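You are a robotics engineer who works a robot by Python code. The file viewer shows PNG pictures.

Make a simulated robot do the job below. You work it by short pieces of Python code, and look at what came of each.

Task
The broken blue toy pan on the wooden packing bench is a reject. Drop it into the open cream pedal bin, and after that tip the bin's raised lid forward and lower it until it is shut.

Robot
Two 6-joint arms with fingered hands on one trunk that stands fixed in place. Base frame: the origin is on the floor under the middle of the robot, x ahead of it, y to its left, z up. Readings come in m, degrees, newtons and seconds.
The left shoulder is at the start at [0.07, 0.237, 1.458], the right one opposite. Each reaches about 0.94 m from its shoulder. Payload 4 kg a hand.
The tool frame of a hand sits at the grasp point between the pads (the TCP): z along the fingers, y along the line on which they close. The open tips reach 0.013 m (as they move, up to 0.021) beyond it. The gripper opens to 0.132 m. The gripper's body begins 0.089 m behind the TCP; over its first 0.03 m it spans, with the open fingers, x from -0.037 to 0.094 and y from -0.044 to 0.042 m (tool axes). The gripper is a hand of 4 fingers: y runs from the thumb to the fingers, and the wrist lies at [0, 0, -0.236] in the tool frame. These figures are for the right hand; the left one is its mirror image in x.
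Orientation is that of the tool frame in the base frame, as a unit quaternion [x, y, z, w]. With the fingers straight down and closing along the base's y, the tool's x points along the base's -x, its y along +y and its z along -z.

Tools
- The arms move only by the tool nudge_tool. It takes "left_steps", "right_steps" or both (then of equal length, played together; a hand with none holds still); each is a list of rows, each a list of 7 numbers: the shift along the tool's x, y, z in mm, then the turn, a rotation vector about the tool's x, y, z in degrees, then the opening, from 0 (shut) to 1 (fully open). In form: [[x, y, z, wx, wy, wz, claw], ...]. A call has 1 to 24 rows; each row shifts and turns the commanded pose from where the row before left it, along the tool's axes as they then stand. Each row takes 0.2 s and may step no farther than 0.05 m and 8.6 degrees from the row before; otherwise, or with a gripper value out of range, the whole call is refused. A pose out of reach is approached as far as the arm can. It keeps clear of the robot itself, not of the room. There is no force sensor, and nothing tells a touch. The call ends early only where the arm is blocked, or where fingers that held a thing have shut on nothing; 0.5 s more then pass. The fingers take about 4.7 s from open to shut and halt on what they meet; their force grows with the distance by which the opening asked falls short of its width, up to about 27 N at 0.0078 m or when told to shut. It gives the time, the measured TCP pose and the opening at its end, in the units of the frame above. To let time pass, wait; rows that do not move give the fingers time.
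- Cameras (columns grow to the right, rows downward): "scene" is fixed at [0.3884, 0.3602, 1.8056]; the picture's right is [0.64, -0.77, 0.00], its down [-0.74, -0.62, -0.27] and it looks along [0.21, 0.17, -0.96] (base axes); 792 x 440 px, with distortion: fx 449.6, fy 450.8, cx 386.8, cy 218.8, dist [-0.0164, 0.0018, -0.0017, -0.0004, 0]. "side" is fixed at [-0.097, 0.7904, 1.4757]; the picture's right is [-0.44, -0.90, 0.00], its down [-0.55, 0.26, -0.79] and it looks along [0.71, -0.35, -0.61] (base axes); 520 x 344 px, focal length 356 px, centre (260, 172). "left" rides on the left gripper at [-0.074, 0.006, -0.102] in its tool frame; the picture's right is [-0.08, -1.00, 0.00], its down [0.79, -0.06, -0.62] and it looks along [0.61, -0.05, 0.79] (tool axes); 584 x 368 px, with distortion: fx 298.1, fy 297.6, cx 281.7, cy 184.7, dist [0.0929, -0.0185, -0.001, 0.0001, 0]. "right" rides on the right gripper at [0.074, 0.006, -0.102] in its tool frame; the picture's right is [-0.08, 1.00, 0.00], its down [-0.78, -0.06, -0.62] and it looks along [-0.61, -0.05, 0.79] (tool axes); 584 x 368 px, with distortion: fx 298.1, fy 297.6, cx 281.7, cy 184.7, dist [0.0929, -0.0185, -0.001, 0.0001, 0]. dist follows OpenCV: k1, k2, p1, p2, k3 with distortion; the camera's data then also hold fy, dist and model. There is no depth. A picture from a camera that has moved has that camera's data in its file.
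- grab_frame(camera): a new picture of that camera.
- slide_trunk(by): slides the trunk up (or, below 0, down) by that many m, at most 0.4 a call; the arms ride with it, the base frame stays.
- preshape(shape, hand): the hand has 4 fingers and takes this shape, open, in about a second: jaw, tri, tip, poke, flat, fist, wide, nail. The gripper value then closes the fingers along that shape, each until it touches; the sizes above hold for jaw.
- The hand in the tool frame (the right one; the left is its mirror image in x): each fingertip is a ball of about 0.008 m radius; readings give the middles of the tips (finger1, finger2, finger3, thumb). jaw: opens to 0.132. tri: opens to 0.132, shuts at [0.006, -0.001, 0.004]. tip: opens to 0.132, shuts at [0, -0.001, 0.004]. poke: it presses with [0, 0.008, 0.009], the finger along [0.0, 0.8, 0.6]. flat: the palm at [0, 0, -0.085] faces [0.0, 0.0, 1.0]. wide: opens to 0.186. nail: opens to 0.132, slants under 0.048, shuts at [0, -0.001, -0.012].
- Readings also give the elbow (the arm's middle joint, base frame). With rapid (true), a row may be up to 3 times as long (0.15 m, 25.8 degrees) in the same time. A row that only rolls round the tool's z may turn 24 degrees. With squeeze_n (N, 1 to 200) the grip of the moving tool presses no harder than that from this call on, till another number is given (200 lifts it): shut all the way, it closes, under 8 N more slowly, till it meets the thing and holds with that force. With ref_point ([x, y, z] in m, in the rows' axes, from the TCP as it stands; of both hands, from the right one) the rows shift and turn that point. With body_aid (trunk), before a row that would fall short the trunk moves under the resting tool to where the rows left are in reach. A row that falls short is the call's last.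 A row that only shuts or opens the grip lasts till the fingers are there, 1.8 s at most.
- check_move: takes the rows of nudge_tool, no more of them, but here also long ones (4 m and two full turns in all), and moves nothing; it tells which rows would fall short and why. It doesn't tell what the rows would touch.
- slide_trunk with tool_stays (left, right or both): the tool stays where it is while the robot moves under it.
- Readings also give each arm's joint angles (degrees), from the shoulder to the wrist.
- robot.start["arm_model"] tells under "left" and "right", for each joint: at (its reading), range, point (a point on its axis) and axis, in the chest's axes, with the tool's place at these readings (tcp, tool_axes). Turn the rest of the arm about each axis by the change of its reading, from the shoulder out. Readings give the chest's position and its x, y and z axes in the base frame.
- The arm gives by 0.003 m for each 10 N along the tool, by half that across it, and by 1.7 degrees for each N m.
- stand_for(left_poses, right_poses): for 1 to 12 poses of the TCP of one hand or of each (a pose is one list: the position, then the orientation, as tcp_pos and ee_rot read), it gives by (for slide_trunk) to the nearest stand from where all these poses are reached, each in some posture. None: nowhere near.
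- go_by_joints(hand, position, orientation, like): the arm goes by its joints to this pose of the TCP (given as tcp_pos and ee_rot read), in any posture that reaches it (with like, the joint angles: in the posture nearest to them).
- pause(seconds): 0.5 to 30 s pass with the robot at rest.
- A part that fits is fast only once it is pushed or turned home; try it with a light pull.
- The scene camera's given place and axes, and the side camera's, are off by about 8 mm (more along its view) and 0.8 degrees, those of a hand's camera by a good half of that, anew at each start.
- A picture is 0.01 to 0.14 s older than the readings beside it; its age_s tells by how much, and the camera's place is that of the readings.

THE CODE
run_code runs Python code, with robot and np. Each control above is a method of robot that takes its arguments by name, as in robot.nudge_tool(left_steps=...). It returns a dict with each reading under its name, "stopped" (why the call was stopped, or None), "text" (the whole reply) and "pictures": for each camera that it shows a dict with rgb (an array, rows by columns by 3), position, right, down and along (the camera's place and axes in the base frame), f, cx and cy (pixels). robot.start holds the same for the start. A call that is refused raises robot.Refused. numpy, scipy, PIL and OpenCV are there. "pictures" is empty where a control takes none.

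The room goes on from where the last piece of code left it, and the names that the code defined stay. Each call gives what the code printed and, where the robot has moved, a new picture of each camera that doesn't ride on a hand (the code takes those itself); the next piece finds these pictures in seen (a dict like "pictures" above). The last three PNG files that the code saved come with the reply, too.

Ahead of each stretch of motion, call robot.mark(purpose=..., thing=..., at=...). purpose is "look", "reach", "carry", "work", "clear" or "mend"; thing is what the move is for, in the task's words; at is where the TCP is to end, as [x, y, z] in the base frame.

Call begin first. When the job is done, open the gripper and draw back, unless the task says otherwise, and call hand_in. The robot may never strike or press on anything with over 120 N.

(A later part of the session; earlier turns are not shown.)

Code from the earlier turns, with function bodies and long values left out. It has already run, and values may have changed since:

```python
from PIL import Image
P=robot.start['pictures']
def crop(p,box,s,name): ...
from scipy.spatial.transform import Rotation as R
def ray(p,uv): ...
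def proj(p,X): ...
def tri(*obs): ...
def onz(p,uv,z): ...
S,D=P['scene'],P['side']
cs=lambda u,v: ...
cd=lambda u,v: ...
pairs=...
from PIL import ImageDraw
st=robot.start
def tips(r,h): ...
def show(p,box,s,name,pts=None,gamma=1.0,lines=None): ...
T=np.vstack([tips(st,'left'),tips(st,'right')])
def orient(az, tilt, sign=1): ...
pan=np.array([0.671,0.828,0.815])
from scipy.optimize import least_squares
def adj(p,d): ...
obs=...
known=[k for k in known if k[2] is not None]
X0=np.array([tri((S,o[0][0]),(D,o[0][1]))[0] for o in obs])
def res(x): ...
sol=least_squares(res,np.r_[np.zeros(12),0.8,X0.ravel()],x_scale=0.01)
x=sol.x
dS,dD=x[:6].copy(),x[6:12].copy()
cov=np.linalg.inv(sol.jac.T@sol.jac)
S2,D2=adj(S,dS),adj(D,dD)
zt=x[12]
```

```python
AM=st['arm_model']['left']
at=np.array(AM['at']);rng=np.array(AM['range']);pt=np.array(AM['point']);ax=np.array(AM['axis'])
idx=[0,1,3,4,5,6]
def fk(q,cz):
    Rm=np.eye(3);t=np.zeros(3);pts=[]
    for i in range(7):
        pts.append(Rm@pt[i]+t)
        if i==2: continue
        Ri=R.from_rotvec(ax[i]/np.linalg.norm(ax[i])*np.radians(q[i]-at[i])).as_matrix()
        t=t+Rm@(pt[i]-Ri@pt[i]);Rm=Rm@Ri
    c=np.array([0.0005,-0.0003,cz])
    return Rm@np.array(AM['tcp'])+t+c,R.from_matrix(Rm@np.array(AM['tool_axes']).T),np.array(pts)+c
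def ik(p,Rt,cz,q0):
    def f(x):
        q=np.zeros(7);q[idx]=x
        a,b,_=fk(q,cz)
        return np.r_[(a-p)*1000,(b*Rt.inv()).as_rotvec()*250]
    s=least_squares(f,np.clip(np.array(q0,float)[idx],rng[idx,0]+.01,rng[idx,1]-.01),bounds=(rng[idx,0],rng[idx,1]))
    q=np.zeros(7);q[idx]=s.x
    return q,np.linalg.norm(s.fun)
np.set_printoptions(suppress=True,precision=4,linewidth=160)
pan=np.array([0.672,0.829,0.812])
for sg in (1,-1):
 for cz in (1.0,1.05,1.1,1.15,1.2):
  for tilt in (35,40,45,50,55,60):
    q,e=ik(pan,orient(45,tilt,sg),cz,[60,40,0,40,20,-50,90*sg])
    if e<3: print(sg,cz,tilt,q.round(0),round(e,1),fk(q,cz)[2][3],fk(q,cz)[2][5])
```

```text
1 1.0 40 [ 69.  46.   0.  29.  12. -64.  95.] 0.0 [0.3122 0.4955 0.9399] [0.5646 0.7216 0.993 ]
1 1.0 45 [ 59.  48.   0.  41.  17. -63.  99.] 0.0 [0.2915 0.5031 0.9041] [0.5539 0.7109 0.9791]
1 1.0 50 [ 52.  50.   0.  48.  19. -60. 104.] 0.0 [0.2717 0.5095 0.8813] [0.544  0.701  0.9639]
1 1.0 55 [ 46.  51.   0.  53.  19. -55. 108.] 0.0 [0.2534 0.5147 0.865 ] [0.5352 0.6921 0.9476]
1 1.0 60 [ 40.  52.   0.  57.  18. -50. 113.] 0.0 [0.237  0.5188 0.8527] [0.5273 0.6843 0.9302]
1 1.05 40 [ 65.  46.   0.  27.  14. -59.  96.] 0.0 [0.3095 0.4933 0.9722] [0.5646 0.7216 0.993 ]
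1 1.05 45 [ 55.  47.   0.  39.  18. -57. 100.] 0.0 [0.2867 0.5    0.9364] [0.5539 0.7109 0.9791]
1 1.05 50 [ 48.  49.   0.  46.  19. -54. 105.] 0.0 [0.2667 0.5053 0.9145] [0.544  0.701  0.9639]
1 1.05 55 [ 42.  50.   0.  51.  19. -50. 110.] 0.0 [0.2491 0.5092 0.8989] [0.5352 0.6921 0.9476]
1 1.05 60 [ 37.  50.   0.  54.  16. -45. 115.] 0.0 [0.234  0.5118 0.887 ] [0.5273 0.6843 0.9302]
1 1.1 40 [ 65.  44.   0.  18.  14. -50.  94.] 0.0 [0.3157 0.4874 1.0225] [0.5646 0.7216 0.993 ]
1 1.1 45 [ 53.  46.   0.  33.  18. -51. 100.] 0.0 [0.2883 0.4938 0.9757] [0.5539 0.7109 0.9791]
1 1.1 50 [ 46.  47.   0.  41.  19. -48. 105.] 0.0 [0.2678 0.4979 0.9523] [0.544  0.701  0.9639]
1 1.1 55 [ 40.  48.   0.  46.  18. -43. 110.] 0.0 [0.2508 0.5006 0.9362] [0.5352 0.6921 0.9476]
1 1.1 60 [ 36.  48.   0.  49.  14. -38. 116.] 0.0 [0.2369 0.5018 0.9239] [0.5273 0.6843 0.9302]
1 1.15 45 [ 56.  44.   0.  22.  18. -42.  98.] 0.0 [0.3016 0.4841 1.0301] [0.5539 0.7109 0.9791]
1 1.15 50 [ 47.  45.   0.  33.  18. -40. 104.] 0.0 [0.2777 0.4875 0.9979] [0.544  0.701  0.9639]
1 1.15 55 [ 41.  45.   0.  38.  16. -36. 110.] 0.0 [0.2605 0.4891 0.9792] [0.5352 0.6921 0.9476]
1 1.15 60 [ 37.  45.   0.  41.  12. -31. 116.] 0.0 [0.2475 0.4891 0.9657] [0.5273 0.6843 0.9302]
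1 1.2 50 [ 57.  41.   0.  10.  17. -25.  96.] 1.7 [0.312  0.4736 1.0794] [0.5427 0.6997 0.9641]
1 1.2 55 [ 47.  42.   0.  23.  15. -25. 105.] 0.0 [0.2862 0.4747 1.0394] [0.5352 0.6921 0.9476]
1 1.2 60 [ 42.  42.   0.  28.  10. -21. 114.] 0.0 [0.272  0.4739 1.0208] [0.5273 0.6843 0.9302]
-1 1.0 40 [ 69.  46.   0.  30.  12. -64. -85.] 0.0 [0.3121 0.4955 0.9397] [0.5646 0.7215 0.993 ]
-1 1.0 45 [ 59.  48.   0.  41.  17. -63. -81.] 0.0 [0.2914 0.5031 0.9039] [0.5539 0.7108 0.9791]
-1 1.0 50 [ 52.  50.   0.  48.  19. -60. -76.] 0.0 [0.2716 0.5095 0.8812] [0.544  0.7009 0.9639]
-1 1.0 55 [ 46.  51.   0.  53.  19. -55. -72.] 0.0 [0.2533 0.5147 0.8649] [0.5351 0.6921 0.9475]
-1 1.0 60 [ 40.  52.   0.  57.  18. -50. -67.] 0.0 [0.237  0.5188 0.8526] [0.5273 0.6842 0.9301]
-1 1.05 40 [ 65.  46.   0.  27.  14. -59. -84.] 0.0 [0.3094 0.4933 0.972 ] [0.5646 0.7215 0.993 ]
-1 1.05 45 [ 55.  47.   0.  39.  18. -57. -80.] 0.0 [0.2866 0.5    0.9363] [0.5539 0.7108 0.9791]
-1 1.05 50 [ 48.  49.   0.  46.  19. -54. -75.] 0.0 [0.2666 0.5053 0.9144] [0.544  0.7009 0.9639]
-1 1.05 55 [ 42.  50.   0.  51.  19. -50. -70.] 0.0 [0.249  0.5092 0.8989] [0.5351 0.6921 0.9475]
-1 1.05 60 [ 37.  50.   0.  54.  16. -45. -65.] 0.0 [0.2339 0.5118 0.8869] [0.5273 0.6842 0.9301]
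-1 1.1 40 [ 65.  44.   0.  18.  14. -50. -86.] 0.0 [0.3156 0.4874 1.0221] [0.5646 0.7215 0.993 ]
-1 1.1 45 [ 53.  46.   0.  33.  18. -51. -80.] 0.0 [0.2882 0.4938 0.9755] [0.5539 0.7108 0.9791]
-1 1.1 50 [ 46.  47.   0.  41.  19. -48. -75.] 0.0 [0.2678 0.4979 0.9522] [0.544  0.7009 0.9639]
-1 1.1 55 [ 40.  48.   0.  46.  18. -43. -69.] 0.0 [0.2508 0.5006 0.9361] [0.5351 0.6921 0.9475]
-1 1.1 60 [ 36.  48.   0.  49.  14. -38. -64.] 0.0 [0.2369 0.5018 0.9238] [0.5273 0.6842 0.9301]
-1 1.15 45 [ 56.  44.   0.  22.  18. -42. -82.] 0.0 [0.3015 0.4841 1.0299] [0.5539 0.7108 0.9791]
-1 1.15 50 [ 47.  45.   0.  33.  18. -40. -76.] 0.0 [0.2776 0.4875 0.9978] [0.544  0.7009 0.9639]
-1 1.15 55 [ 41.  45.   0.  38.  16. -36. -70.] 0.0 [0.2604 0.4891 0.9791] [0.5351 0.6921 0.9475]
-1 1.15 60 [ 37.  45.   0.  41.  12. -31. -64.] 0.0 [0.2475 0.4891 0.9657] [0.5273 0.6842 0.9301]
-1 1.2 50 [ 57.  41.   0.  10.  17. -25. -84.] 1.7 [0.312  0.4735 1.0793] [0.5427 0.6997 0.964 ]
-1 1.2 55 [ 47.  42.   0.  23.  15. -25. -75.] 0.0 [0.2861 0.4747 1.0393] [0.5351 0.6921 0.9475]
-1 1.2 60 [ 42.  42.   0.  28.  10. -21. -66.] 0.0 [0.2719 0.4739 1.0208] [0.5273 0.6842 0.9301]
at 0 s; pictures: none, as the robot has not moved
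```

```python
def rel(p0,R0,p1,R1,g):
    return list(R0.inv().apply(np.array(p1)-p0)*1000)+list(np.degrees((R0.inv()*R1).as_rotvec()))+[g]
p0=np.array(st['left_tcp_pos']);R0=R.from_quat(st['left_ee_rot'])
for cz in (1.02,1.06):
  for az in (45,55,65):
    for tilt in (37,40,43,46):
        tgt=pan+np.array([0,0,1.457-cz])
        mid=np.array([0.5,0.6,1.25]);Rm=orient(az,tilt)
        r=robot.check_move(left_steps=[rel(p0,R0,mid,Rm,1),rel(mid,Rm,tgt,Rm,1)])
        q,e=ik(pan,Rm,cz,[60,40,0,40,20,-50,90])
        print(cz,az,tilt,q.round(0),round(e,1),r['text'][:260].replace('\n',' | '))
print(onz(S2,(305.3,128),0.811),onz(D2,(112.3,221.3),0.811),onz(S2,(307.1,126.4),0.811),onz(S2,(323.1,126.4),0.811),onz(S2,(315.1,118.8),0.811),onz(S2,(315.1,134),0.811))
```

```text
1.02 45 37 [ 81.  45.   0.  10.   6. -57.  91.] 0.0 left hand would fall short: row 1, 2 (row 1: the arm can't take that pose from this posture; short by 0.362 m and 55.0 degrees; another posture of the arm reaches the last pose; with body_aid the robot looks for a place from which the rows are in reach) | left f
1.02 45 40 [ 67.  46.   0.  29.  13. -62.  95.] 0.0 left hand would fall short: row 1, 2 (row 1: the arm can't take that pose from this posture; short by 0.362 m and 57.0 degrees; another posture of the arm reaches the last pose; with body_aid the robot looks for a place from which the rows are in reach) | left f
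1.02 45 43 [ 61.  47.   0.  36.  16. -62.  98.] 0.0 left hand would fall short: row 1, 2 (row 1: the arm can't take that pose from this posture; short by 0.362 m and 59.0 degrees; another posture of the arm reaches the last pose; with body_aid the robot looks for a place from which the rows are in reach) | left f
1.02 45 46 [ 56.  48.   0.  42.  18. -60. 101.] 0.0 left hand would fall short: row 1, 2 (row 1: the arm can't take that pose from this posture; short by 0.362 m and 61.0 degrees; another posture of the arm reaches the last pose; with body_aid the robot looks for a place from which the rows are in reach) | left f
1.02 55 37 [ 81.  43.   0.  10.  -3. -57. 106.] 2.3 left hand would fall short: row 1, 2 (row 1: the arm can't take that pose from this posture; short by 0.36 m and 62.0 degrees; no clear posture reaches the last pose from here; it does with the tool turned by [25.0, -17.0, 0.0] degrees about the base axes; wit
1.02 55 40 [ 70.  44.   0.  26.   2. -62. 108.] 0.0 left hand would fall short: row 1, 2 (row 1: the arm can't take that pose from this posture; short by 0.361 m and 64.0 degrees; another posture of the arm reaches the last pose; with body_aid the robot looks for a place from which the rows are in reach) | left f
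1.02 55 43 [ 63.  44.   0.  34.   5. -63. 110.] 0.0 left hand would fall short: row 1, 2 (row 1: the arm can't take that pose from this posture; short by 0.362 m and 66.0 degrees; another posture of the arm reaches the last pose; with body_aid the robot looks for a place from which the rows are in reach) | left f
1.02 55 46 [ 59.  45.   0.  40.   6. -62. 113.] 0.0 left hand would fall short: row 1, 2 (row 1: the arm can't take that pose from this posture; short by 0.361 m and 68.0 degrees; another posture of the arm reaches the last pose; with body_aid the robot looks for a place from which the rows are in reach) | left f
1.02 65 37 [ 81.  41.   0.  10. -11. -59. 119.] 8.5 left hand would fall short: row 1, 2 (row 1: the arm can't take that pose from this posture; short by 0.36 m and 71.0 degrees; no clear posture reaches the last pose from here; it does with the tool turned by [12.0, -24.0, -13.0] degrees about the base axes; w
1.02 65 40 [ 80.  40.   0.  10. -13. -57. 120.] 1.7 left hand would fall short: row 1, 2 (row 1: the arm can't take that pose from this posture; short by 0.36 m and 72.0 degrees; another posture of the arm reaches the last pose; with body_aid the robot looks for a place from which the rows are in reach) | left fi
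1.02 65 43 [ 70.  41.   0.  25.  -8. -62. 122.] 0.0 left hand would fall short: row 1, 2 (row 1: the arm can't take that pose from this posture; short by 0.36 m and 73.0 degrees; another posture of the arm reaches the last pose; with body_aid the robot looks for a place from which the rows are in reach) | left fi
1.02 65 46 [ 64.  41.   0.  33.  -7. -63. 124.] 0.0 left hand would fall short: row 1, 2 (row 1: the arm can't take that pose from this posture; short by 0.36 m and 74.0 degrees; another posture of the arm reaches the last pose; with body_aid the robot looks for a place from which the rows are in reach) | left fi
1.06 45 37 [ 76.  44.   0.  10.   9. -53.  92.] 1.9 left hand would fall short: row 1, 2 (row 1: the arm can't take that pose from this posture; short by 0.362 m and 55.0 degrees; the last pose is in reach with the trunk moved by -0.05 m; with body_aid the robot looks for a place from which the rows are in reac
1.06 45 40 [ 64.  46.   0.  26.  15. -57.  96.] 0.0 left hand would fall short: row 1, 2 (row 1: the arm can't take that pose from this posture; short by 0.362 m and 57.0 degrees; another posture of the arm reaches the last pose; with body_aid the robot looks for a place from which the rows are in reach) | left f
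1.06 45 43 [ 58.  47.   0.  34.  17. -57.  99.] 0.0 left hand would fall short: row 1, 2 (row 1: the arm can't take that pose from this posture; short by 0.362 m and 59.0 degrees; another posture of the arm reaches the last pose; with body_aid the robot looks for a place from which the rows are in reach) | left f
1.06 45 46 [ 53.  47.   0.  39.  19. -56. 101.] 0.0 left hand would fall short: row 1, 2 (row 1: the arm can't take that pose from this posture; short by 0.362 m and 61.0 degrees; another posture of the arm reaches the last pose; with body_aid the robot looks for a place from which the rows are in reach) | left f
1.06 55 37 [ 77.  42.   0.  10.  -1. -54. 106.] 4.1 left hand would fall short: row 1, 2 (row 1: the arm can't take that pose from this posture; short by 0.36 m and 62.0 degrees; no clear posture reaches the last pose from here; it does with the tool turned by [25.0, -17.0, 0.0] degrees about the base axes; wit
1.06 55 40 [ 68.  43.   0.  22.   3. -57. 109.] 0.0 left hand would fall short: row 1, 2 (row 1: the arm can't take that pose from this posture; short by 0.361 m and 64.0 degrees; another posture of the arm reaches the last pose; with body_aid the robot looks for a place from which the rows are in reach) | left f
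1.06 55 43 [ 61.  44.   0.  31.   5. -58. 111.] 0.0 left hand would fall short: row 1, 2 (row 1: the arm can't take that pose from this posture; short by 0.362 m and 66.0 degrees; another posture of the arm reaches the last pose; with body_aid the robot looks for a place from which the rows are in reach) | left f
1.06 55 46 [ 56.  44.   0.  37.   6. -58. 114.] 0.0 left hand would fall short: row 1, 2 (row 1: the arm can't take that pose from this posture; short by 0.361 m and 68.0 degrees; another posture of the arm reaches the last pose; with body_aid the robot looks for a place from which the rows are in reach) | left f
1.06 65 37 [ 77.  41.   0.  10.  -9. -56. 120.] 10.4 left hand would fall short: row 1, 2 (row 1: the arm can't take that pose from this posture; short by 0.36 m and 71.0 degrees; no clear posture reaches the last pose from here; it does with the tool turned by [12.0, -24.0, -13.0] degrees about the base axes; w
1.06 65 40 [ 76.  40.   0.  10. -11. -54. 122.] 3.9 left hand would fall short: row 1, 2 (row 1: the arm can't take that pose from this posture; short by 0.36 m and 72.0 degrees; the last pose is in reach with the trunk moved by -0.05 m; with body_aid the robot looks for a place from which the rows are in reach
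1.06 65 43 [ 69.  40.   0.  20.  -9. -56. 124.] 0.0 left hand would fall short: row 1, 2 (row 1: the arm can't take that pose from this posture; short by 0.36 m and 73.0 degrees; another posture of the arm reaches the last pose; with body_aid the robot looks for a place from which the rows are in reach) | left fi
1.06 65 46 [ 62.  41.   0.  29.  -7. -58. 126.] 0.0 left hand would fall short: row 1, 2 (row 1: the arm can't take that pose from this posture; short by 0.36 m and 74.0 degrees; another posture of the arm reaches the last pose; with body_aid the robot looks for a place from which the rows are in reach) | left fi
[0.6532 0.8444 0.811 ] [0.653  0.8445 0.811 ] [0.6592 0.844  0.811 ] [0.6846 0.814  0.811 ] [0.6871 0.843  0.811 ] [0.657  0.8151 0.811 ]
at 0 s; pictures: scene, side
```

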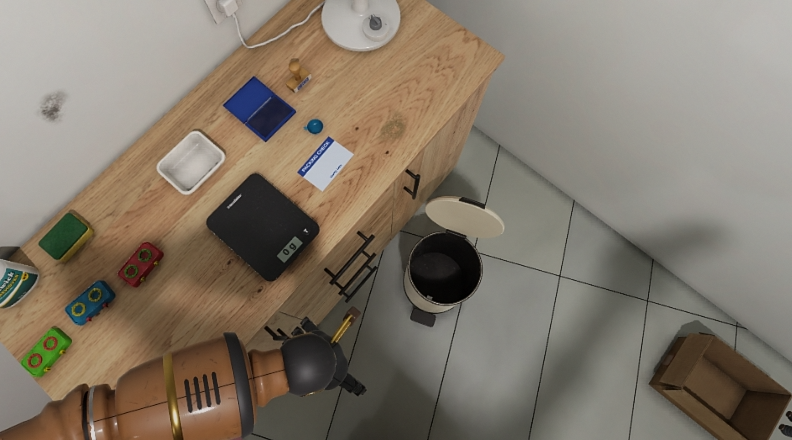

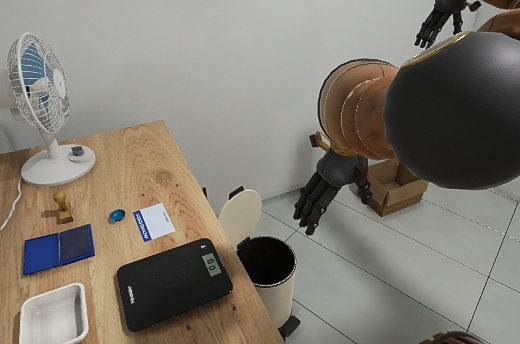

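```python
robot.mark(purpose="reach",thing="broken blue toy pan",at=[0.672,0.829,0.813])
r=robot.preshape(shape="tip",hand="left")
print(r['text'])
cur=r
g=robot.grab_frame(camera='left')
show(g['pictures']['left'],(0,0,584,368),2,'a.png',tips(r,'left'),0.6)
g=robot.grab_frame(camera='side')
show(adj(g['pictures']['side'],dD),(260,130,400,250),7,'b.png',tips(r,'left'),0.6)
```

```text
time: 0.9
left_tcp_pos: [0.3058, 0.4265, 0.9768]
left_ee_rot: [-0.001, 1.0, -0.001, 0.0]
left_gripper_width: 0.1319
left_shape: tip
left_fingertips: [[-0.0227, 0.0997, -0.0093], [0.0005, 0.0739, 0.0055], [0.0234, 0.0991, -0.0095], [-0.0007, -0.0763, 0.0032]]
left_joint angles: [-36.4, 73.5, 0.0, 123.0, 56.3, -68.1, 124.3]
left_elbow: [0.0336, 0.5817, 1.3578]
right_tcp_pos: [0.6995, -0.2364, 1.1096]
right_ee_rot: [-0.001, 1.0, -0.001, 0.001]
right_gripper_width: 0.1318
right_shape: jaw
right_fingertips: [[0.0226, 0.0738, 0.0048], [0.0004, 0.0738, 0.0051], [-0.0235, 0.0745, 0.005], [0.0004, -0.0748, 0.0038]]
right_joint angles: [51.0, 0.0, 0.0, 59.8, -0.1, -110.8, -90.1]
right_elbow: [0.3707, -0.236, 1.2578]
trunk travel left (down, up): [-0.94, 0.0]
chest position: [0.0007, -0.0006, 1.4569]
chest axes: [[1.0, 0.0001, -0.0003], [-0.0001, 1.0, -0.0001], [0.0003, 0.0001, 1.0]]
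at 1 s; pictures: scene, side, a.png, b.png
```

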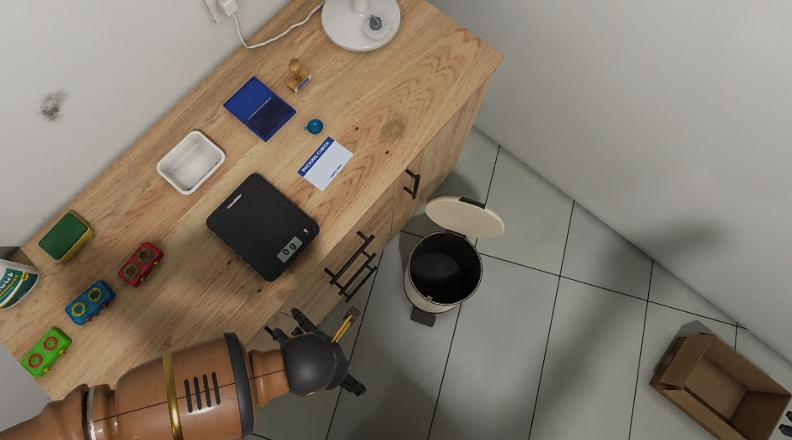

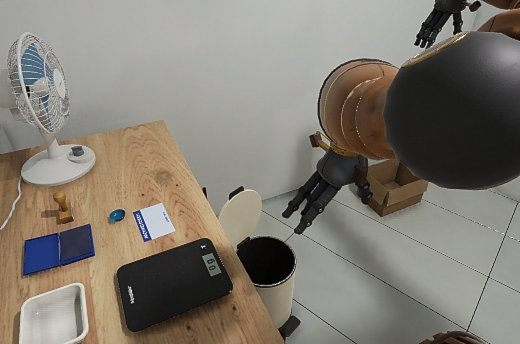

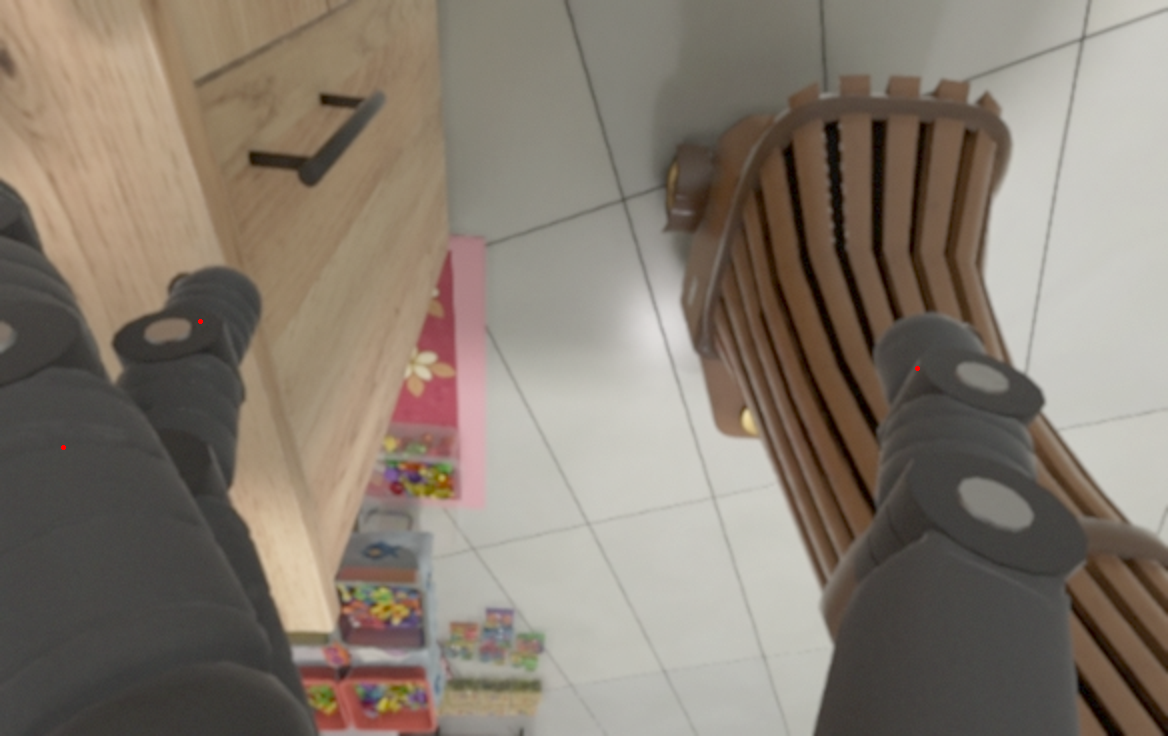

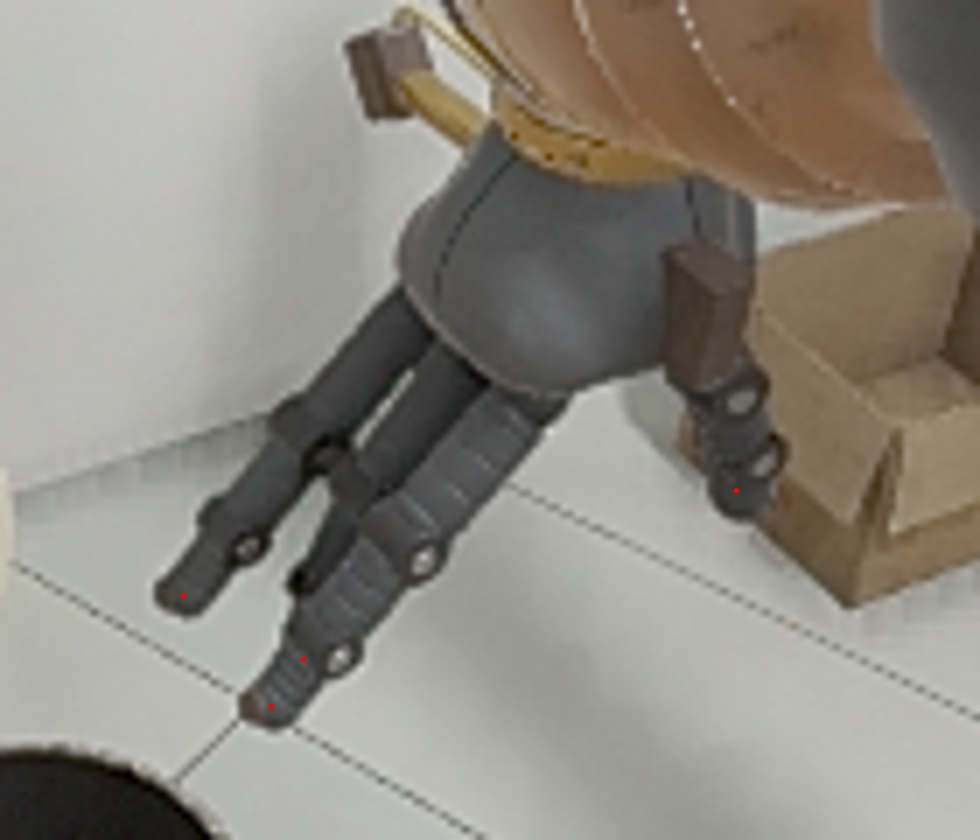

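```python
from scipy.spatial.transform import Slerp
def line(pa,Ra,pb,Rb,n,ease=True):
    sl=Slerp([0,1],R.concatenate([Ra,Rb]));out=[]
    for i in range(1,n+1):
        t=i/n
        if ease: t=0.5*t+0.5*(t*t*(3-2*t))
        out.append((np.array(pa)+(np.array(pb)-pa)*t,sl(min(t,1))))
    return out
def rows(pa,Ra,path,g):
    out=[]
    gs=g if hasattr(g,'__len__') else [g]*len(path)
    for (p,Rr),gi in zip(path,gs):
        out.append([float(v) for v in rel(pa,Ra,p,Rr,gi)]);pa,Ra=p,Rr
    return out
p1=np.array([0.585,0.715,0.94]);R1=orient(56,44)
path=line(p0,R0,p1,R1,14)
q=np.array(cur['left_joint angles'])
for p,Rr in path:
    q,e=ik(p,Rr,1.457,q);print(p,q.round(0),round(e,1),fk(q,1.457)[2][3])
for cz in np.linspace(1.457,1.057,5):
    q,e=ik(p1,R1,cz,q);print(cz,q.round(0),round(e,1),fk(q,cz)[2][3])
for p,Rr in line(p1,R1,pan,orient(56,43),4):
    q,e=ik(p,Rr,cz,q);print(p,q.round(0),round(e,1),fk(q,cz)[2][3])
print(robot.check_move(left_steps=rows(p0,R0,path,0.55))['text'][:400])
```

```text
[0.3178 0.4389 0.9752] [-36.  74.   0. 121.  56. -66. 126.] 0.0 [0.0368 0.5805 1.3581]
[0.3335 0.4551 0.9732] [-35.  73.   0. 119.  54. -66. 127.] 0.0 [0.0364 0.5791 1.3535]
[0.3522 0.4744 0.9707] [-32.  71.   0. 116.  52. -65. 128.] 0.0 [0.0341 0.5752 1.3421]
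[0.3734 0.4963 0.9679] [-29.  68.   0. 113.  49. -66. 129.] 0.0 [0.0318 0.5686 1.3247]
[0.3964 0.5201 0.9649] [-25.  64.   0. 109.  45. -66. 130.] 0.0 [0.0317 0.5591 1.3032]
[0.4206 0.5451 0.9617] [-21.  60.   0. 105.  40. -66. 130.] 0.0 [0.0357 0.5474 1.2798]
[0.4454 0.5707 0.9584] [-16.  56.   0. 100.  35. -66. 131.] 0.0 [0.0445 0.5339 1.2568]
[0.4702 0.5964 0.9551] [-11.  52.   0.  94.  30. -65. 132.] 0.0 [0.0581 0.5196 1.2358]
[0.4944 0.6214 0.9519] [ -6.  49.   0.  89.  25. -63. 133.] 0.0 [0.076  0.5051 1.2183]
[0.5174 0.6452 0.9489] [ -1.  45.   0.  82.  20. -60. 134.] 0.0 [0.0972 0.4912 1.2048]
[0.5386 0.6671 0.9461] [  4.  42.   0.  76.  14. -57. 136.] 0.0 [0.1204 0.4784 1.196 ]
[0.5573 0.6864 0.9436] [  9.  40.   0.  69.  10. -54. 138.] 0.0 [0.1441 0.4672 1.1915]
[0.573  0.7026 0.9416] [ 14.  38.   0.  62.   5. -51. 140.] 0.0 [0.1666 0.458  1.1909]
[0.585 0.715 0.94 ] [ 17.  37.   0.  57.   2. -48. 142.] 0.0 [0.1859 0.451  1.1928]
1.457 [ 17.  37.   0.  57.   2. -48. 142.] 0.0 [0.1859 0.451  1.1928]
1.357 [ 14.  45.   0.  74.  10. -62. 142.] 0.0 [0.1621 0.4897 1.119 ]
1.2570000000000001 [ 16.  53.   0.  83.  18. -74. 142.] 0.0 [0.1586 0.5231 1.059 ]
1.157 [ 23.  59.   0.  88.  24. -84. 139.] 0.0 [0.1709 0.5428 0.9982]
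1.057 [ 36.  59.   0.  88.  23. -95. 131.] 0.0 [0.2062 0.5423 0.9258]
[0.6027 0.7382 0.914 ] [ 38.  56.   0.  81.  20. -89. 128.] 0.0 [0.2203 0.5317 0.9173]
[0.6285 0.772  0.876 ] [ 43.  51.   0.  68.  15. -81. 123.] 0.0 [0.2467 0.5146 0.9131]
[0.6543 0.8058 0.838 ] [ 51.  47.   0.  50.  10. -70. 117.] 0.0 [0.2813 0.4963 0.9262]
[0.672 0.829 0.812] [ 62.  43.   0.  31.   4. -59. 113.] 0.0 [0.3137 0.4828 0.9609]
every row is in reach
left fingertips at the last pose, as now bent (base frame): [[0.508, 0.779, 0.964], [0.526, 0.759, 0.937], [0.49, 0.751, 0.932], [0.65, 0.674, 0.938]]
at 1 s; pictures: scene, side
```

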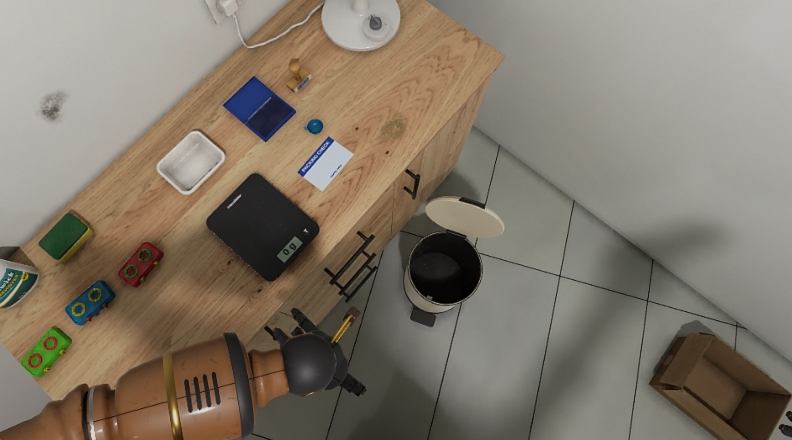

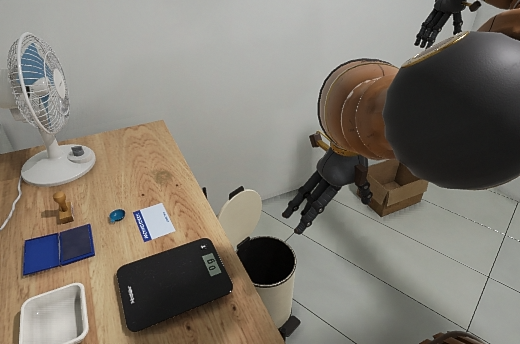

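```python
def brief(r):
    print('t',r['time'],'stop',r['stopped'],'tcp',r['left_tcp_pos'],'rot',r['left_ee_rot'],'w',r['left_gripper_width'],'q',r['left_joint angles'],'elbow',r['left_elbow'],'chest',r['chest position'],'right',r['right_tcp_pos'])
    print(np.array(r['left_fingertips']));print(tips(r,'left'))
def pose(r): return np.array(r['left_tcp_pos']),R.from_quat(r['left_ee_rot'])
def cam(n): return robot.grab_frame(camera=n)['pictures'][n]
cur=robot.nudge_tool(left_steps=rows(p0,R0,path,np.linspace(0.97,0.56,14)));brief(cur)
if cur['stopped'] is None:
    cur=robot.slide_trunk(by=-0.4,tool_stays='left');brief(cur)
H1=cam('left');r1=cur;S1=cam('scene');D1=cam('side')
show(H1,(0,0,584,368),2,'a.png',np.vstack([tips(cur,'left'),pan]))
```

```text
t 4.3 stop None tcp [0.5875, 0.7132, 0.9412] rot [-0.432, 0.821, 0.176, 0.33] w 0.0685 q [17.5, 36.6, 0.0, 57.2, 1.4, -48.3, 142.0] elbow [0.1846, 0.448, 1.1936] chest [0.0005, -0.0006, 1.4569] right [0.6993, -0.2367, 1.1097]
[[-0.0231  0.1014 -0.0108]
 [-0.0001  0.0409  0.0051]
 [ 0.0228  0.1023 -0.0103]
 [-0.0005 -0.0445  0.004 ]]
[[0.5091 0.778  0.9654]
 [0.5558 0.7393 0.9378]
 [0.4898 0.7516 0.9332]
 [0.626  0.6906 0.9385]]
t 10.7 stop None tcp [0.5879, 0.713, 0.9417] rot [-0.432, 0.821, 0.176, 0.33] w 0.0739 q [37.1, 57.9, 0.0, 88.1, 22.4, -95.3, 130.7] elbow [0.2132, 0.5385, 0.9238] chest [-0.0008, 0.0001, 1.0585] right [0.6994, -0.2367, 0.7117]
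[[-0.0231  0.1014 -0.0108]
 [ 0.0002  0.0449  0.0055]
 [ 0.0228  0.1023 -0.0103]
 [ 0.0002 -0.0469  0.0037]]
[[0.5095 0.7778 0.9659]
 [0.5529 0.7414 0.9378]
 [0.4902 0.7514 0.9337]
 [0.628  0.6885 0.9387]]
at 11 s; pictures: scene, side, a.png
```

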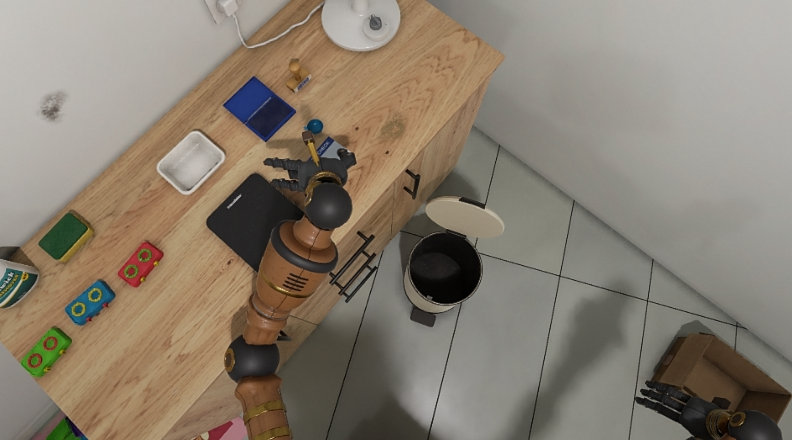

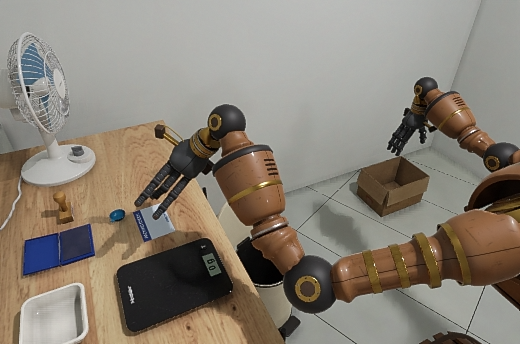

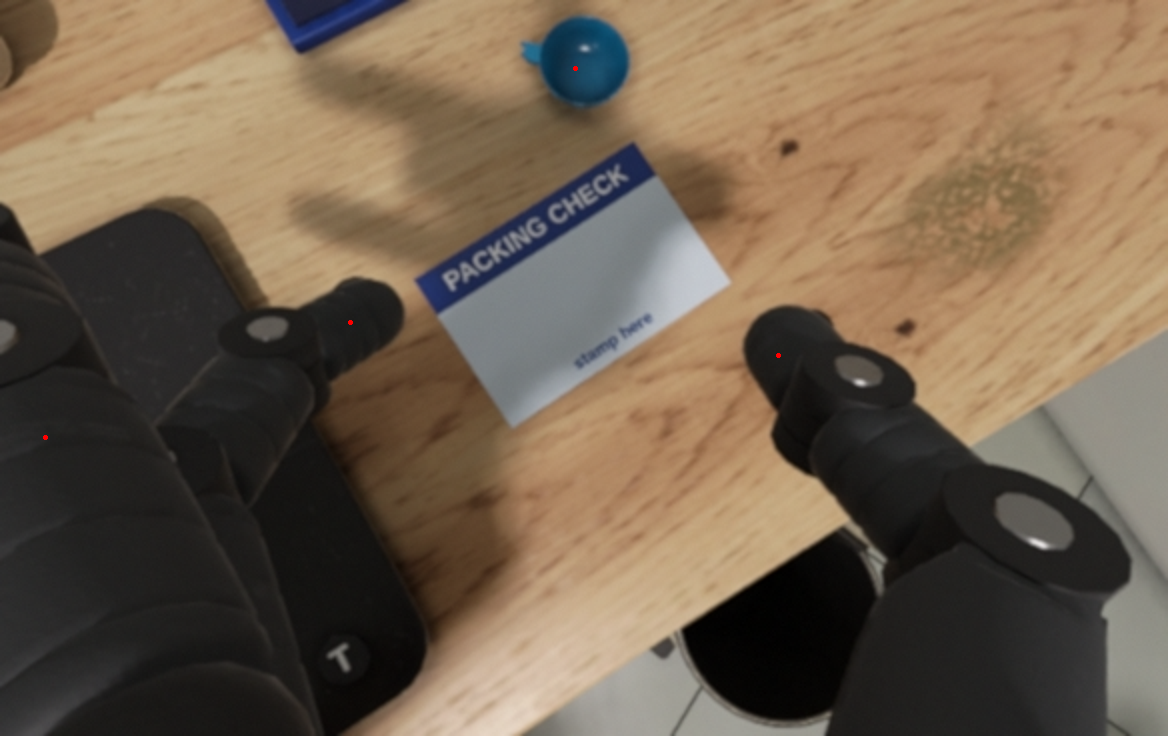

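```python
show(H1,(245,0,335,70),12,'a.png',None,0.8)
show(adj(D1,dD),(100,170,190,245),12,'b.png',tips(cur,'left'),0.7)
def orient2(az,tilt,e):
    Rr=orient(az,tilt);a=np.radians(az)
    return R.from_rotvec(np.radians(e)*np.array([np.cos(a),np.sin(a),0]))*Rr
loc=np.array([[0,0.028,0.0053],[0,-0.030,0.0038],[0.0228,0.1023,-0.0103]])
for az in (50,55,60,65,70,75,80):
    for tilt in range(36,60):
        Rr=orient2(az,tilt,2.5)
        q,e=ik(pan,Rr,1.0585,[60,40,0,40,20,-50,110])
        if e<0.1 and q[3]>20:
            w=Rr.apply(loc);y=Rr.apply([0,1,0])
            print(az,tilt,q.round(0),'yaz',round(np.degrees(np.arctan2(y[1],y[0])),1),(w[:,2]-w[:,2].min())*1000,(pan+w[2])[:2]);break
```

```text
50 40 [ 67.  44.   0.  24.   6. -58. 102.] yaz 140.0 [1.382  0.     1.9202] [0.578  0.8764]
55 41 [ 67.  42.   0.  24.   0. -58. 109.] yaz 145.0 [1.3989 0.     1.4582] [0.5743 0.8682]
60 42 [ 69.  41.   0.  21.  -6. -57. 116.] yaz 150.0 [1.4163 0.     0.9976] [0.5713 0.8596]
65 45 [ 67.  40.   0.  23. -11. -57. 124.] yaz 155.0 [1.8454 0.3751 0.    ] [0.5691 0.8511]
70 48 [ 68.  38.   0.  21. -19. -56. 133.] yaz 160.0 [3.2582 1.731  0.    ] [0.5677 0.8426]
75 54 [ 66.  36.   0.  22. -28. -56. 143.] yaz 165.0 [6.0264 4.3773 0.    ] [0.5671 0.8346]
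at 11 s; pictures: a.png, b.png
```

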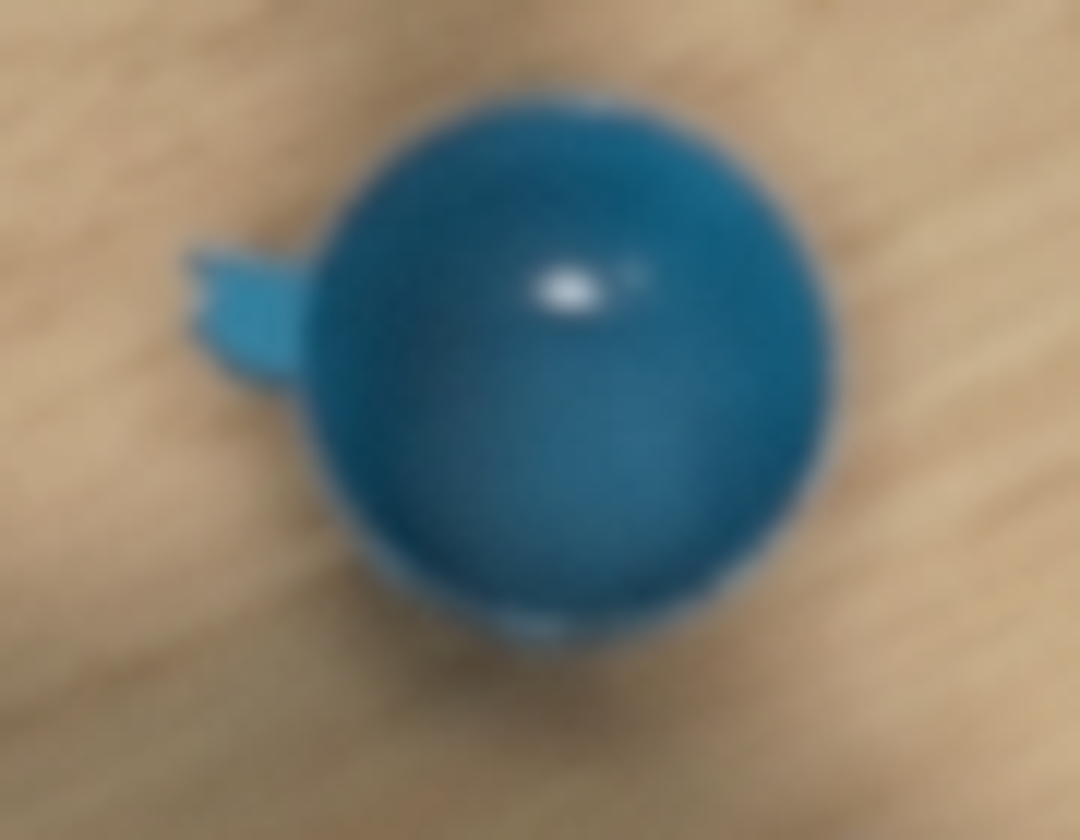

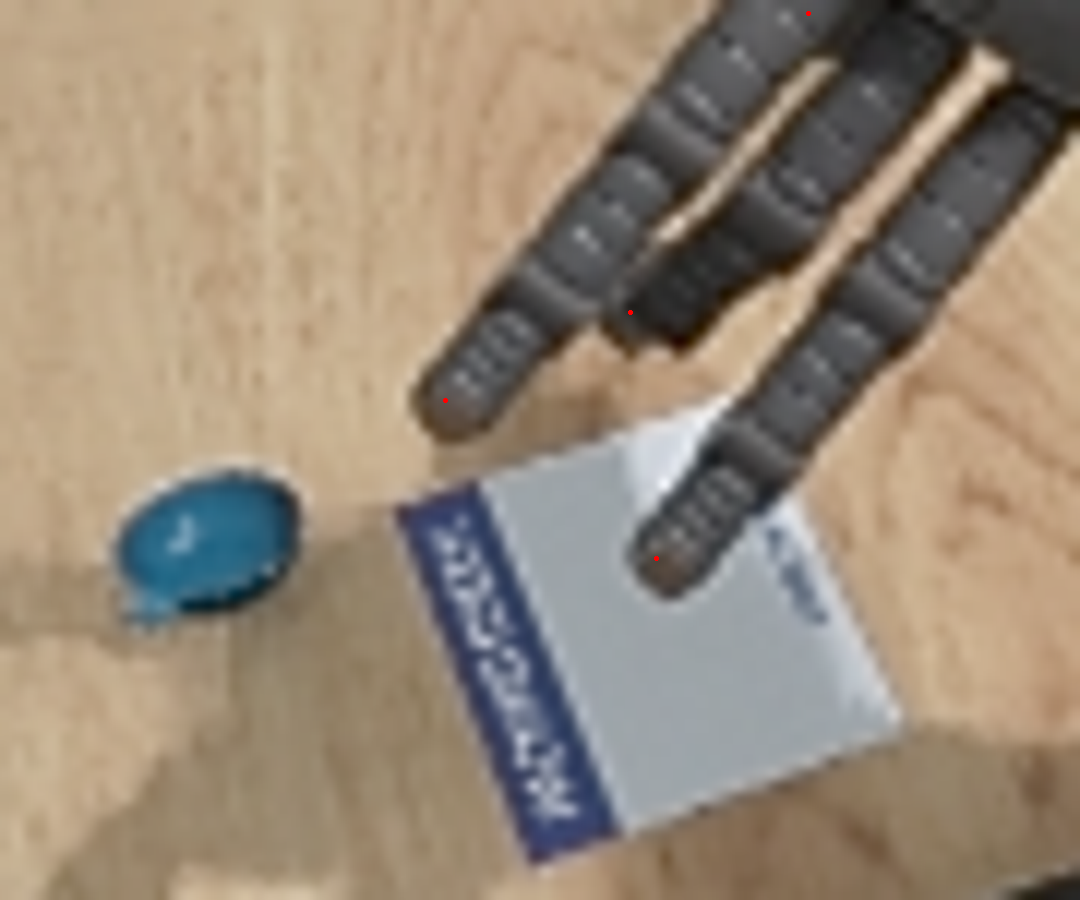

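```python
Rg=orient2(68,47,3.5)
pc,Rc=pose(cur)
p2=np.array([0.660,0.815,0.850])
path=line(pc,Rc,p2,Rg,7)
rw=rows(pc,Rc,path,0.56)
ck=robot.check_move(left_steps=rw+[rel(p2,Rg,pan,Rg,0.56)]);print(ck['text'])
if ck['text'].startswith('every'):
    cur=robot.nudge_tool(left_steps=rw);brief(cur)
    H2=cam('left');r2=cur;S_2=cam('scene');D_2=cam('side')
    show(H2,(0,0,584,368),2,'a.png',np.vstack([tips(cur,'left'),pan]))
    show(adj(D_2,dD),(80,170,170,245),12,'b.png',tips(cur,'left'),0.7)
```

```text
every row is in reach
left fingertips at the last pose, as now bent (base frame): [[0.581, 0.873, 0.843], [0.631, 0.849, 0.812], [0.567, 0.845, 0.809], [0.716, 0.815, 0.807]]
t 12.6 stop None tcp [0.6581, 0.8166, 0.8498] rot [-0.505, 0.765, 0.245, 0.316] w 0.0736 q [59.1, 40.8, 0.0, 40.9, -10.1, -69.1, 127.5] elbow [0.3159, 0.4731, 0.947] chest [-0.0009, 0.0002, 1.0585] right [0.6993, -0.2366, 0.7113]
[[-0.0231  0.1014 -0.0108]
 [ 0.0002  0.0449  0.0055]
 [ 0.0228  0.1023 -0.0103]
 [ 0.0002 -0.0469  0.0037]]
[[0.5682 0.8609 0.8797]
 [0.6177 0.8369 0.8484]
 [0.5542 0.8332 0.8458]
 [0.7024 0.8017 0.8445]]
at 13 s; pictures: scene, side, a.png, b.png
```

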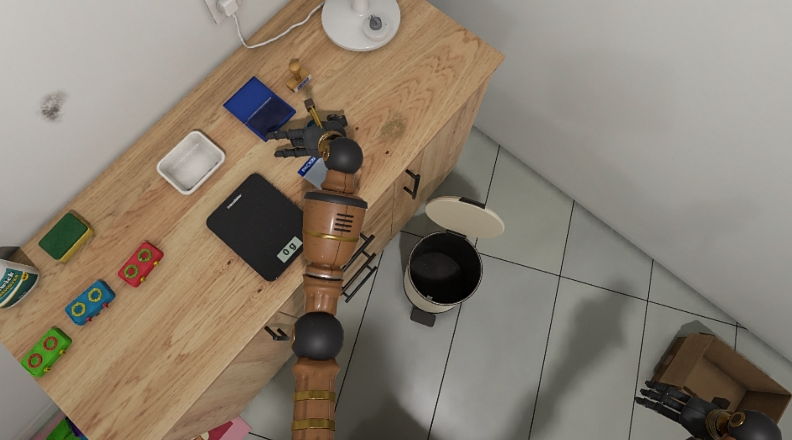

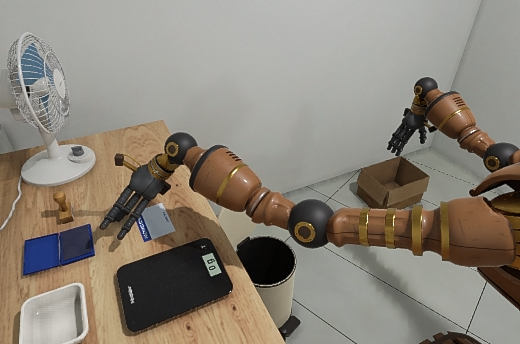

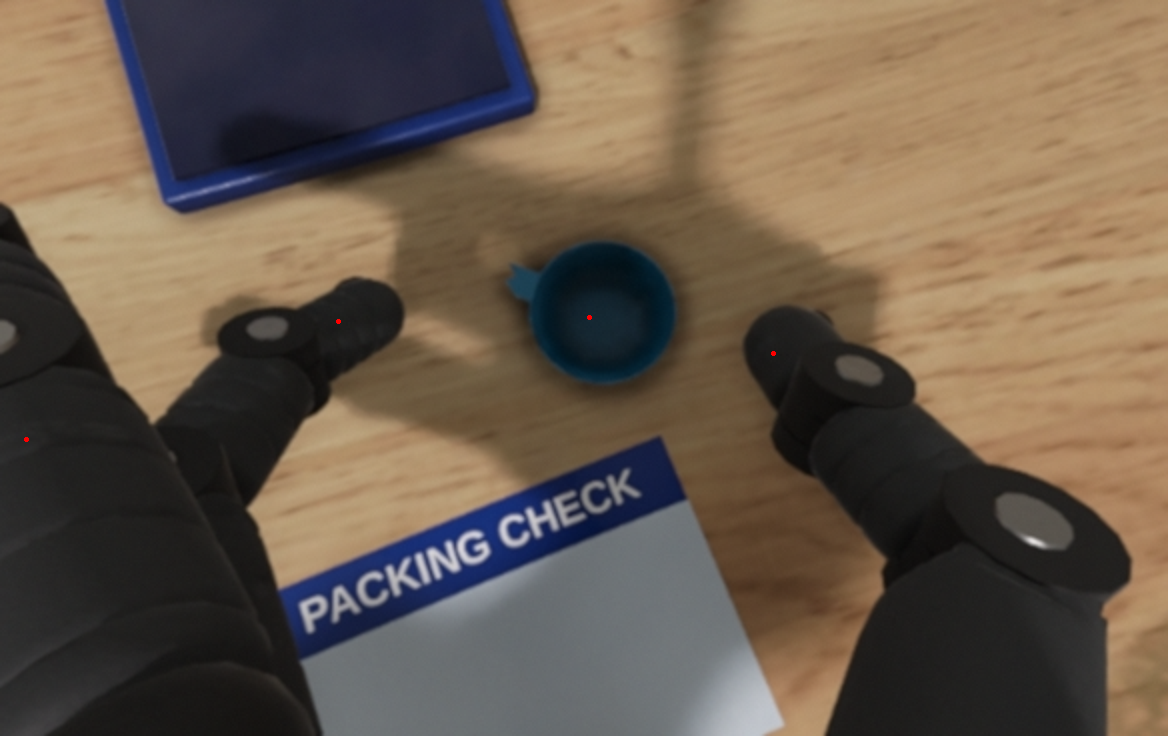

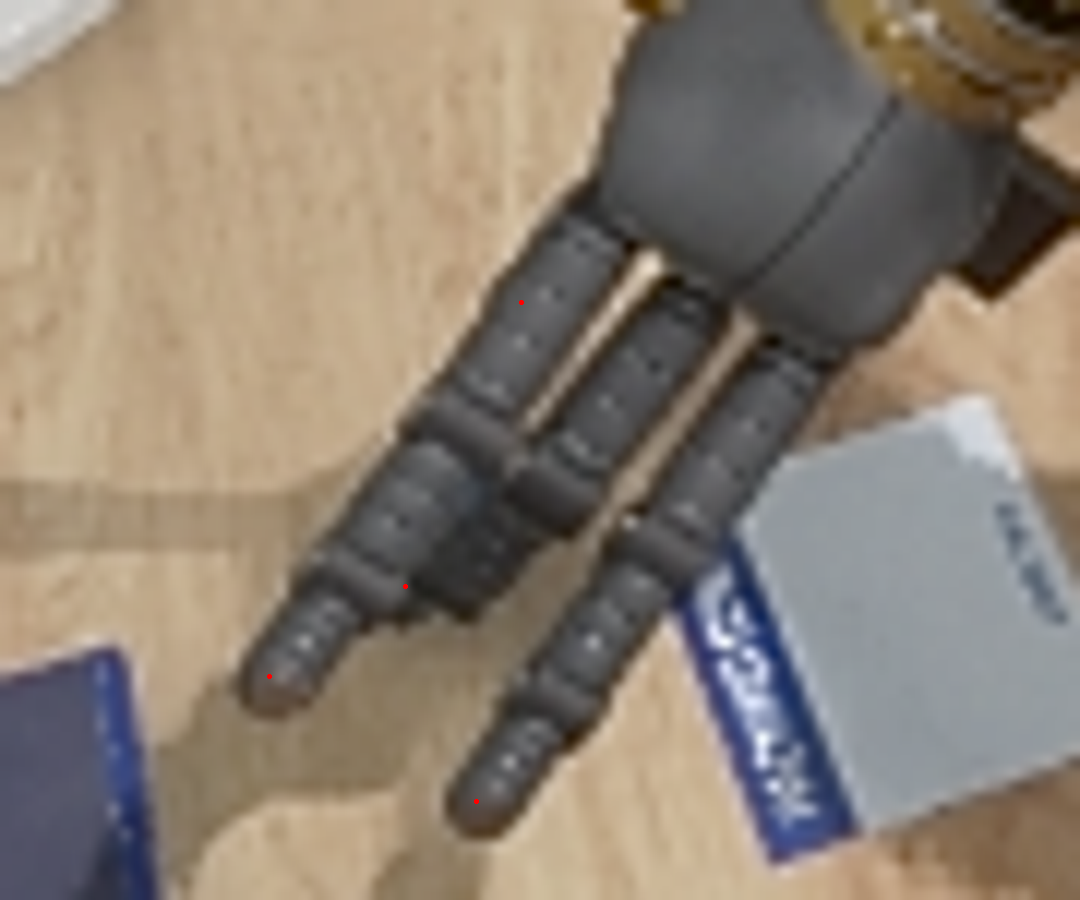

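```python
for H,r in((P['left'],st),(H1,r1),(H2,r2)):
    p,Rr=pose(r)
    print(Rr.inv().apply(H['position']-p),Rr.inv().apply(H['right']),Rr.inv().apply(H['along']))
# hand camera: mount error in camera axes
def adjH(p,d):
    M=np.array([p['right'],p['down'],p['along']]).T
    return adj(p,np.r_[M@d[:3],M@d[3:6]])
h=lambda u,v:(u/2,v/2)
pts={
'c1':('t',{'S':pairs['card1'][0],'D':pairs['card1'][1],'H1':h(634,142),'H2':h(661,435)}),
'c2':('t',{'S':pairs['card2'][0],'D':pairs['card2'][1],'H1':h(732,283),'H2':h(784,725)}),
'c3':('t',{'S':(323,191.5),'D':(175.6,230.9),'H1':h(512,429)}),
'c4':('t',{'S':(297.7,172.7),'D':(144.8,242.2),'H1':h(415,279)}),
'k1':('t',{'S':pairs['knot'][0],'D':pairs['knot'][1],'H1':h(789,148)}),
'k2':('t',{'S':(387,152.5),'D':(176.9,185.1),'H1':h(906,327)}),
'bc':('t',{'S':(504.7,56),'D':(163.2,120)}),
'k3':('t',{'S':(260.5,289.5),'D':(234.3,307.7)}),'k4':('t',{'S':(229,262.5),'D':(188.5,328)}),
'pad':('t',{'H1':h(302,54),'H2':h(184,214)}),
'tabL':(None,dict(zip('SD',pairs['tabL']))),'tabR':(None,dict(zip('SD',pairs['tabR']))),
'hL':(None,dict(zip('SD',pairs['hingeL']))),'hR':(None,dict(zip('SD',pairs['hingeR']))),
'tile':('f',{'S':(560,276),'D':(296.2,230.3)}),
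'pan':(None,{'S':pairs['pan'][0],'D':(117.4,214.9),'H1':(245+570/12,368/12),'H2':h(603.5,312)}),
'stub':(None,{'H1':(245+188/12,257/12),'H2':h(510,264)})}
T1,T2=tips(r1,'left'),tips(r2,'left')
kn=[(c,X,uv,2.0 if c=='S' else 1.0) for c,X,uv in known]
kn+=[('D',T1[0],(100+452/12,170+403/12),.8),('D',T1[2],(100+668/12,170+560/12),.8),('D',T2[0],(80+277/12,170+682/12),.8),('D',T2[2],(80+483/12,170+802/12),.8),
('H1',T1[1],h(366,315),3),('H1',T1[3],h(784,346),3),('H2',T2[1],h(366,315),3),('H2',T2[3],h(784,346),3)]
base={'S':S,'D':D,'H1':H1,'H2':H2}
X0=np.array([tri(*[(base[c],uv) for c,uv in v[1].items()])[0] for v in pts.values()])
def cams(x):
    return {'S':adj(S,x[:6]),'D':adj(D,x[6:12]),'H1':adj(adjH(H1,x[12:18]),x[18:24]),'H2':adj(adjH(H2,x[12:18]),x[24:30])}
sig=np.r_[[.006]*3,[.009]*3,[.006]*3,[.009]*3,[.003]*3,[.006]*3,[.001]*3,[.002]*3,[.001]*3,[.002]*3]
def res(x):
    C=cams(x);X=x[31:].reshape(-1,3);r=list(x[:30]/sig)
    for (c,o),Xi in zip(pts.values(),X):
        for k,uv in o.items(): r+=list((proj(C[k],Xi)[0]-uv)/0.6)
        if c=='t': r.append((Xi[2]-x[30])/0.0004)
        if c=='f': r.append(Xi[2]/0.0005)
    for c,Xi,uv,s in kn: r+=list((proj(C[c],Xi)[0]-uv)/s)
    return np.array(r)
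sol=least_squares(res,np.r_[np.zeros(30),0.8,X0.ravel()],x_scale=0.01);x=sol.x
sd=np.sqrt(np.diag(np.linalg.inv(sol.jac.T@sol.jac)))
print(sol.cost,x[:30].reshape(5,6),x[30],sd[30])
XP=dict(zip(pts,x[31:].reshape(-1,3)))
for k,v,s in zip(pts,x[31:].reshape(-1,3),sd[31:].reshape(-1,3)): print(k,v,s)
C=cams(x);dS,dD,dH=x[:6].copy(),x[6:12].copy(),x[12:18].copy();S2,D2=C['S'],C['D']
zr=XP['pan'][2]
for uv in (h(530,312),h(677,312),h(603,240),h(603,384),h(507,284),h(531,303)): 
    d=onz(C['H2'],uv,zr)-XP['pan'];print(d,np.linalg.norm(d),np.degrees(np.arctan2(d[1],d[0])))
show(C['H2'],(240,105,350,205),9,'a.png',None,0.6)
```

```text
[-0.075   0.0049 -0.0998] [-0.076  -0.9972  0.0009] [ 0.6146 -0.0461  0.7874]
[-0.0739  0.0056 -0.1011] [-0.0796 -0.9968  0.0011] [ 0.6148 -0.0482  0.7873]
[-0.0726  0.0036 -0.0996] [-0.0772 -0.997  -0.0006] [ 0.6141 -0.0479  0.7878]
10.820373476003294 [[ 0.0016  0.0003  0.0061  0.0019 -0.0027  0.005 ]
 [ 0.0039 -0.0011 -0.0048 -0.0015  0.004  -0.001 ]
 [-0.0026  0.0011 -0.0018 -0.0046 -0.0022 -0.0045]
 [-0.0001 -0.0004 -0.0001 -0.0002  0.0006  0.0006]
 [-0.0003  0.0004  0.0003 -0.0001 -0.0002 -0.0001]] 0.8001716951310333 0.0012999986242993302
c1 [0.678  0.792  0.8001] [0.0009 0.0007 0.0013]
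c2 [0.6822 0.7123 0.8002] [0.0009 0.0008 0.0013]
c3 [0.5621 0.706  0.8002] [0.0009 0.0008 0.0013]
c4 [0.5588 0.7857 0.8002] [0.0009 0.0008 0.0013]
k1 [0.7386 0.7529 0.8002] [0.0012 0.0009 0.0014]
k2 [0.7391 0.6547 0.8002] [0.0013 0.0009 0.0014]
bc [1.1446 0.5959 0.8001] [0.0028 0.0019 0.0014]
k3 [0.3004 0.6554 0.8002] [0.0012 0.0012 0.0013]
k4 [0.2983 0.7533 0.8002] [0.0012 0.0011 0.0013]
pad [0.5667 0.8982 0.8003] [0.001  0.0011 0.0013]
tabL [0.8338 0.4598 0.6165] [0.0031 0.0017 0.0047]
tabR [0.8598 0.396  0.6136] [0.0033 0.0018 0.0049]
hL [0.8046 0.45   0.3632] [0.0037 0.0021 0.0065]
hR [0.8319 0.3857 0.3547] [0.0039 0.0022 0.0068]
tile [1.0544 0.0011 0.    ] [0.0039 0.0032 0.0005]
pan [0.6725 0.8291 0.8125] [0.0009 0.0008 0.0019]
stub [0.6524 0.8505 0.8117] [0.0008 0.0011 0.0023]
[-0.0191  0.0063 -0.    ] 0.02013909584968055 161.87599686215935
[ 0.0192 -0.0066 -0.    ] 0.020276481104077062 -19.101230380171657
[ 0.0067  0.0195 -0.    ] 0.020572647422521118 71.11101766362765
[-0.0066 -0.019  -0.    ] 0.020160075979076646 -109.22987955585742
[-0.0227  0.0159 -0.    ] 0.02772713302319683 145.0979928926538
[-0.0181  0.0086 -0.    ] 0.02006019129151683 154.72564741000295
at 13 s; pictures: a.png
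```

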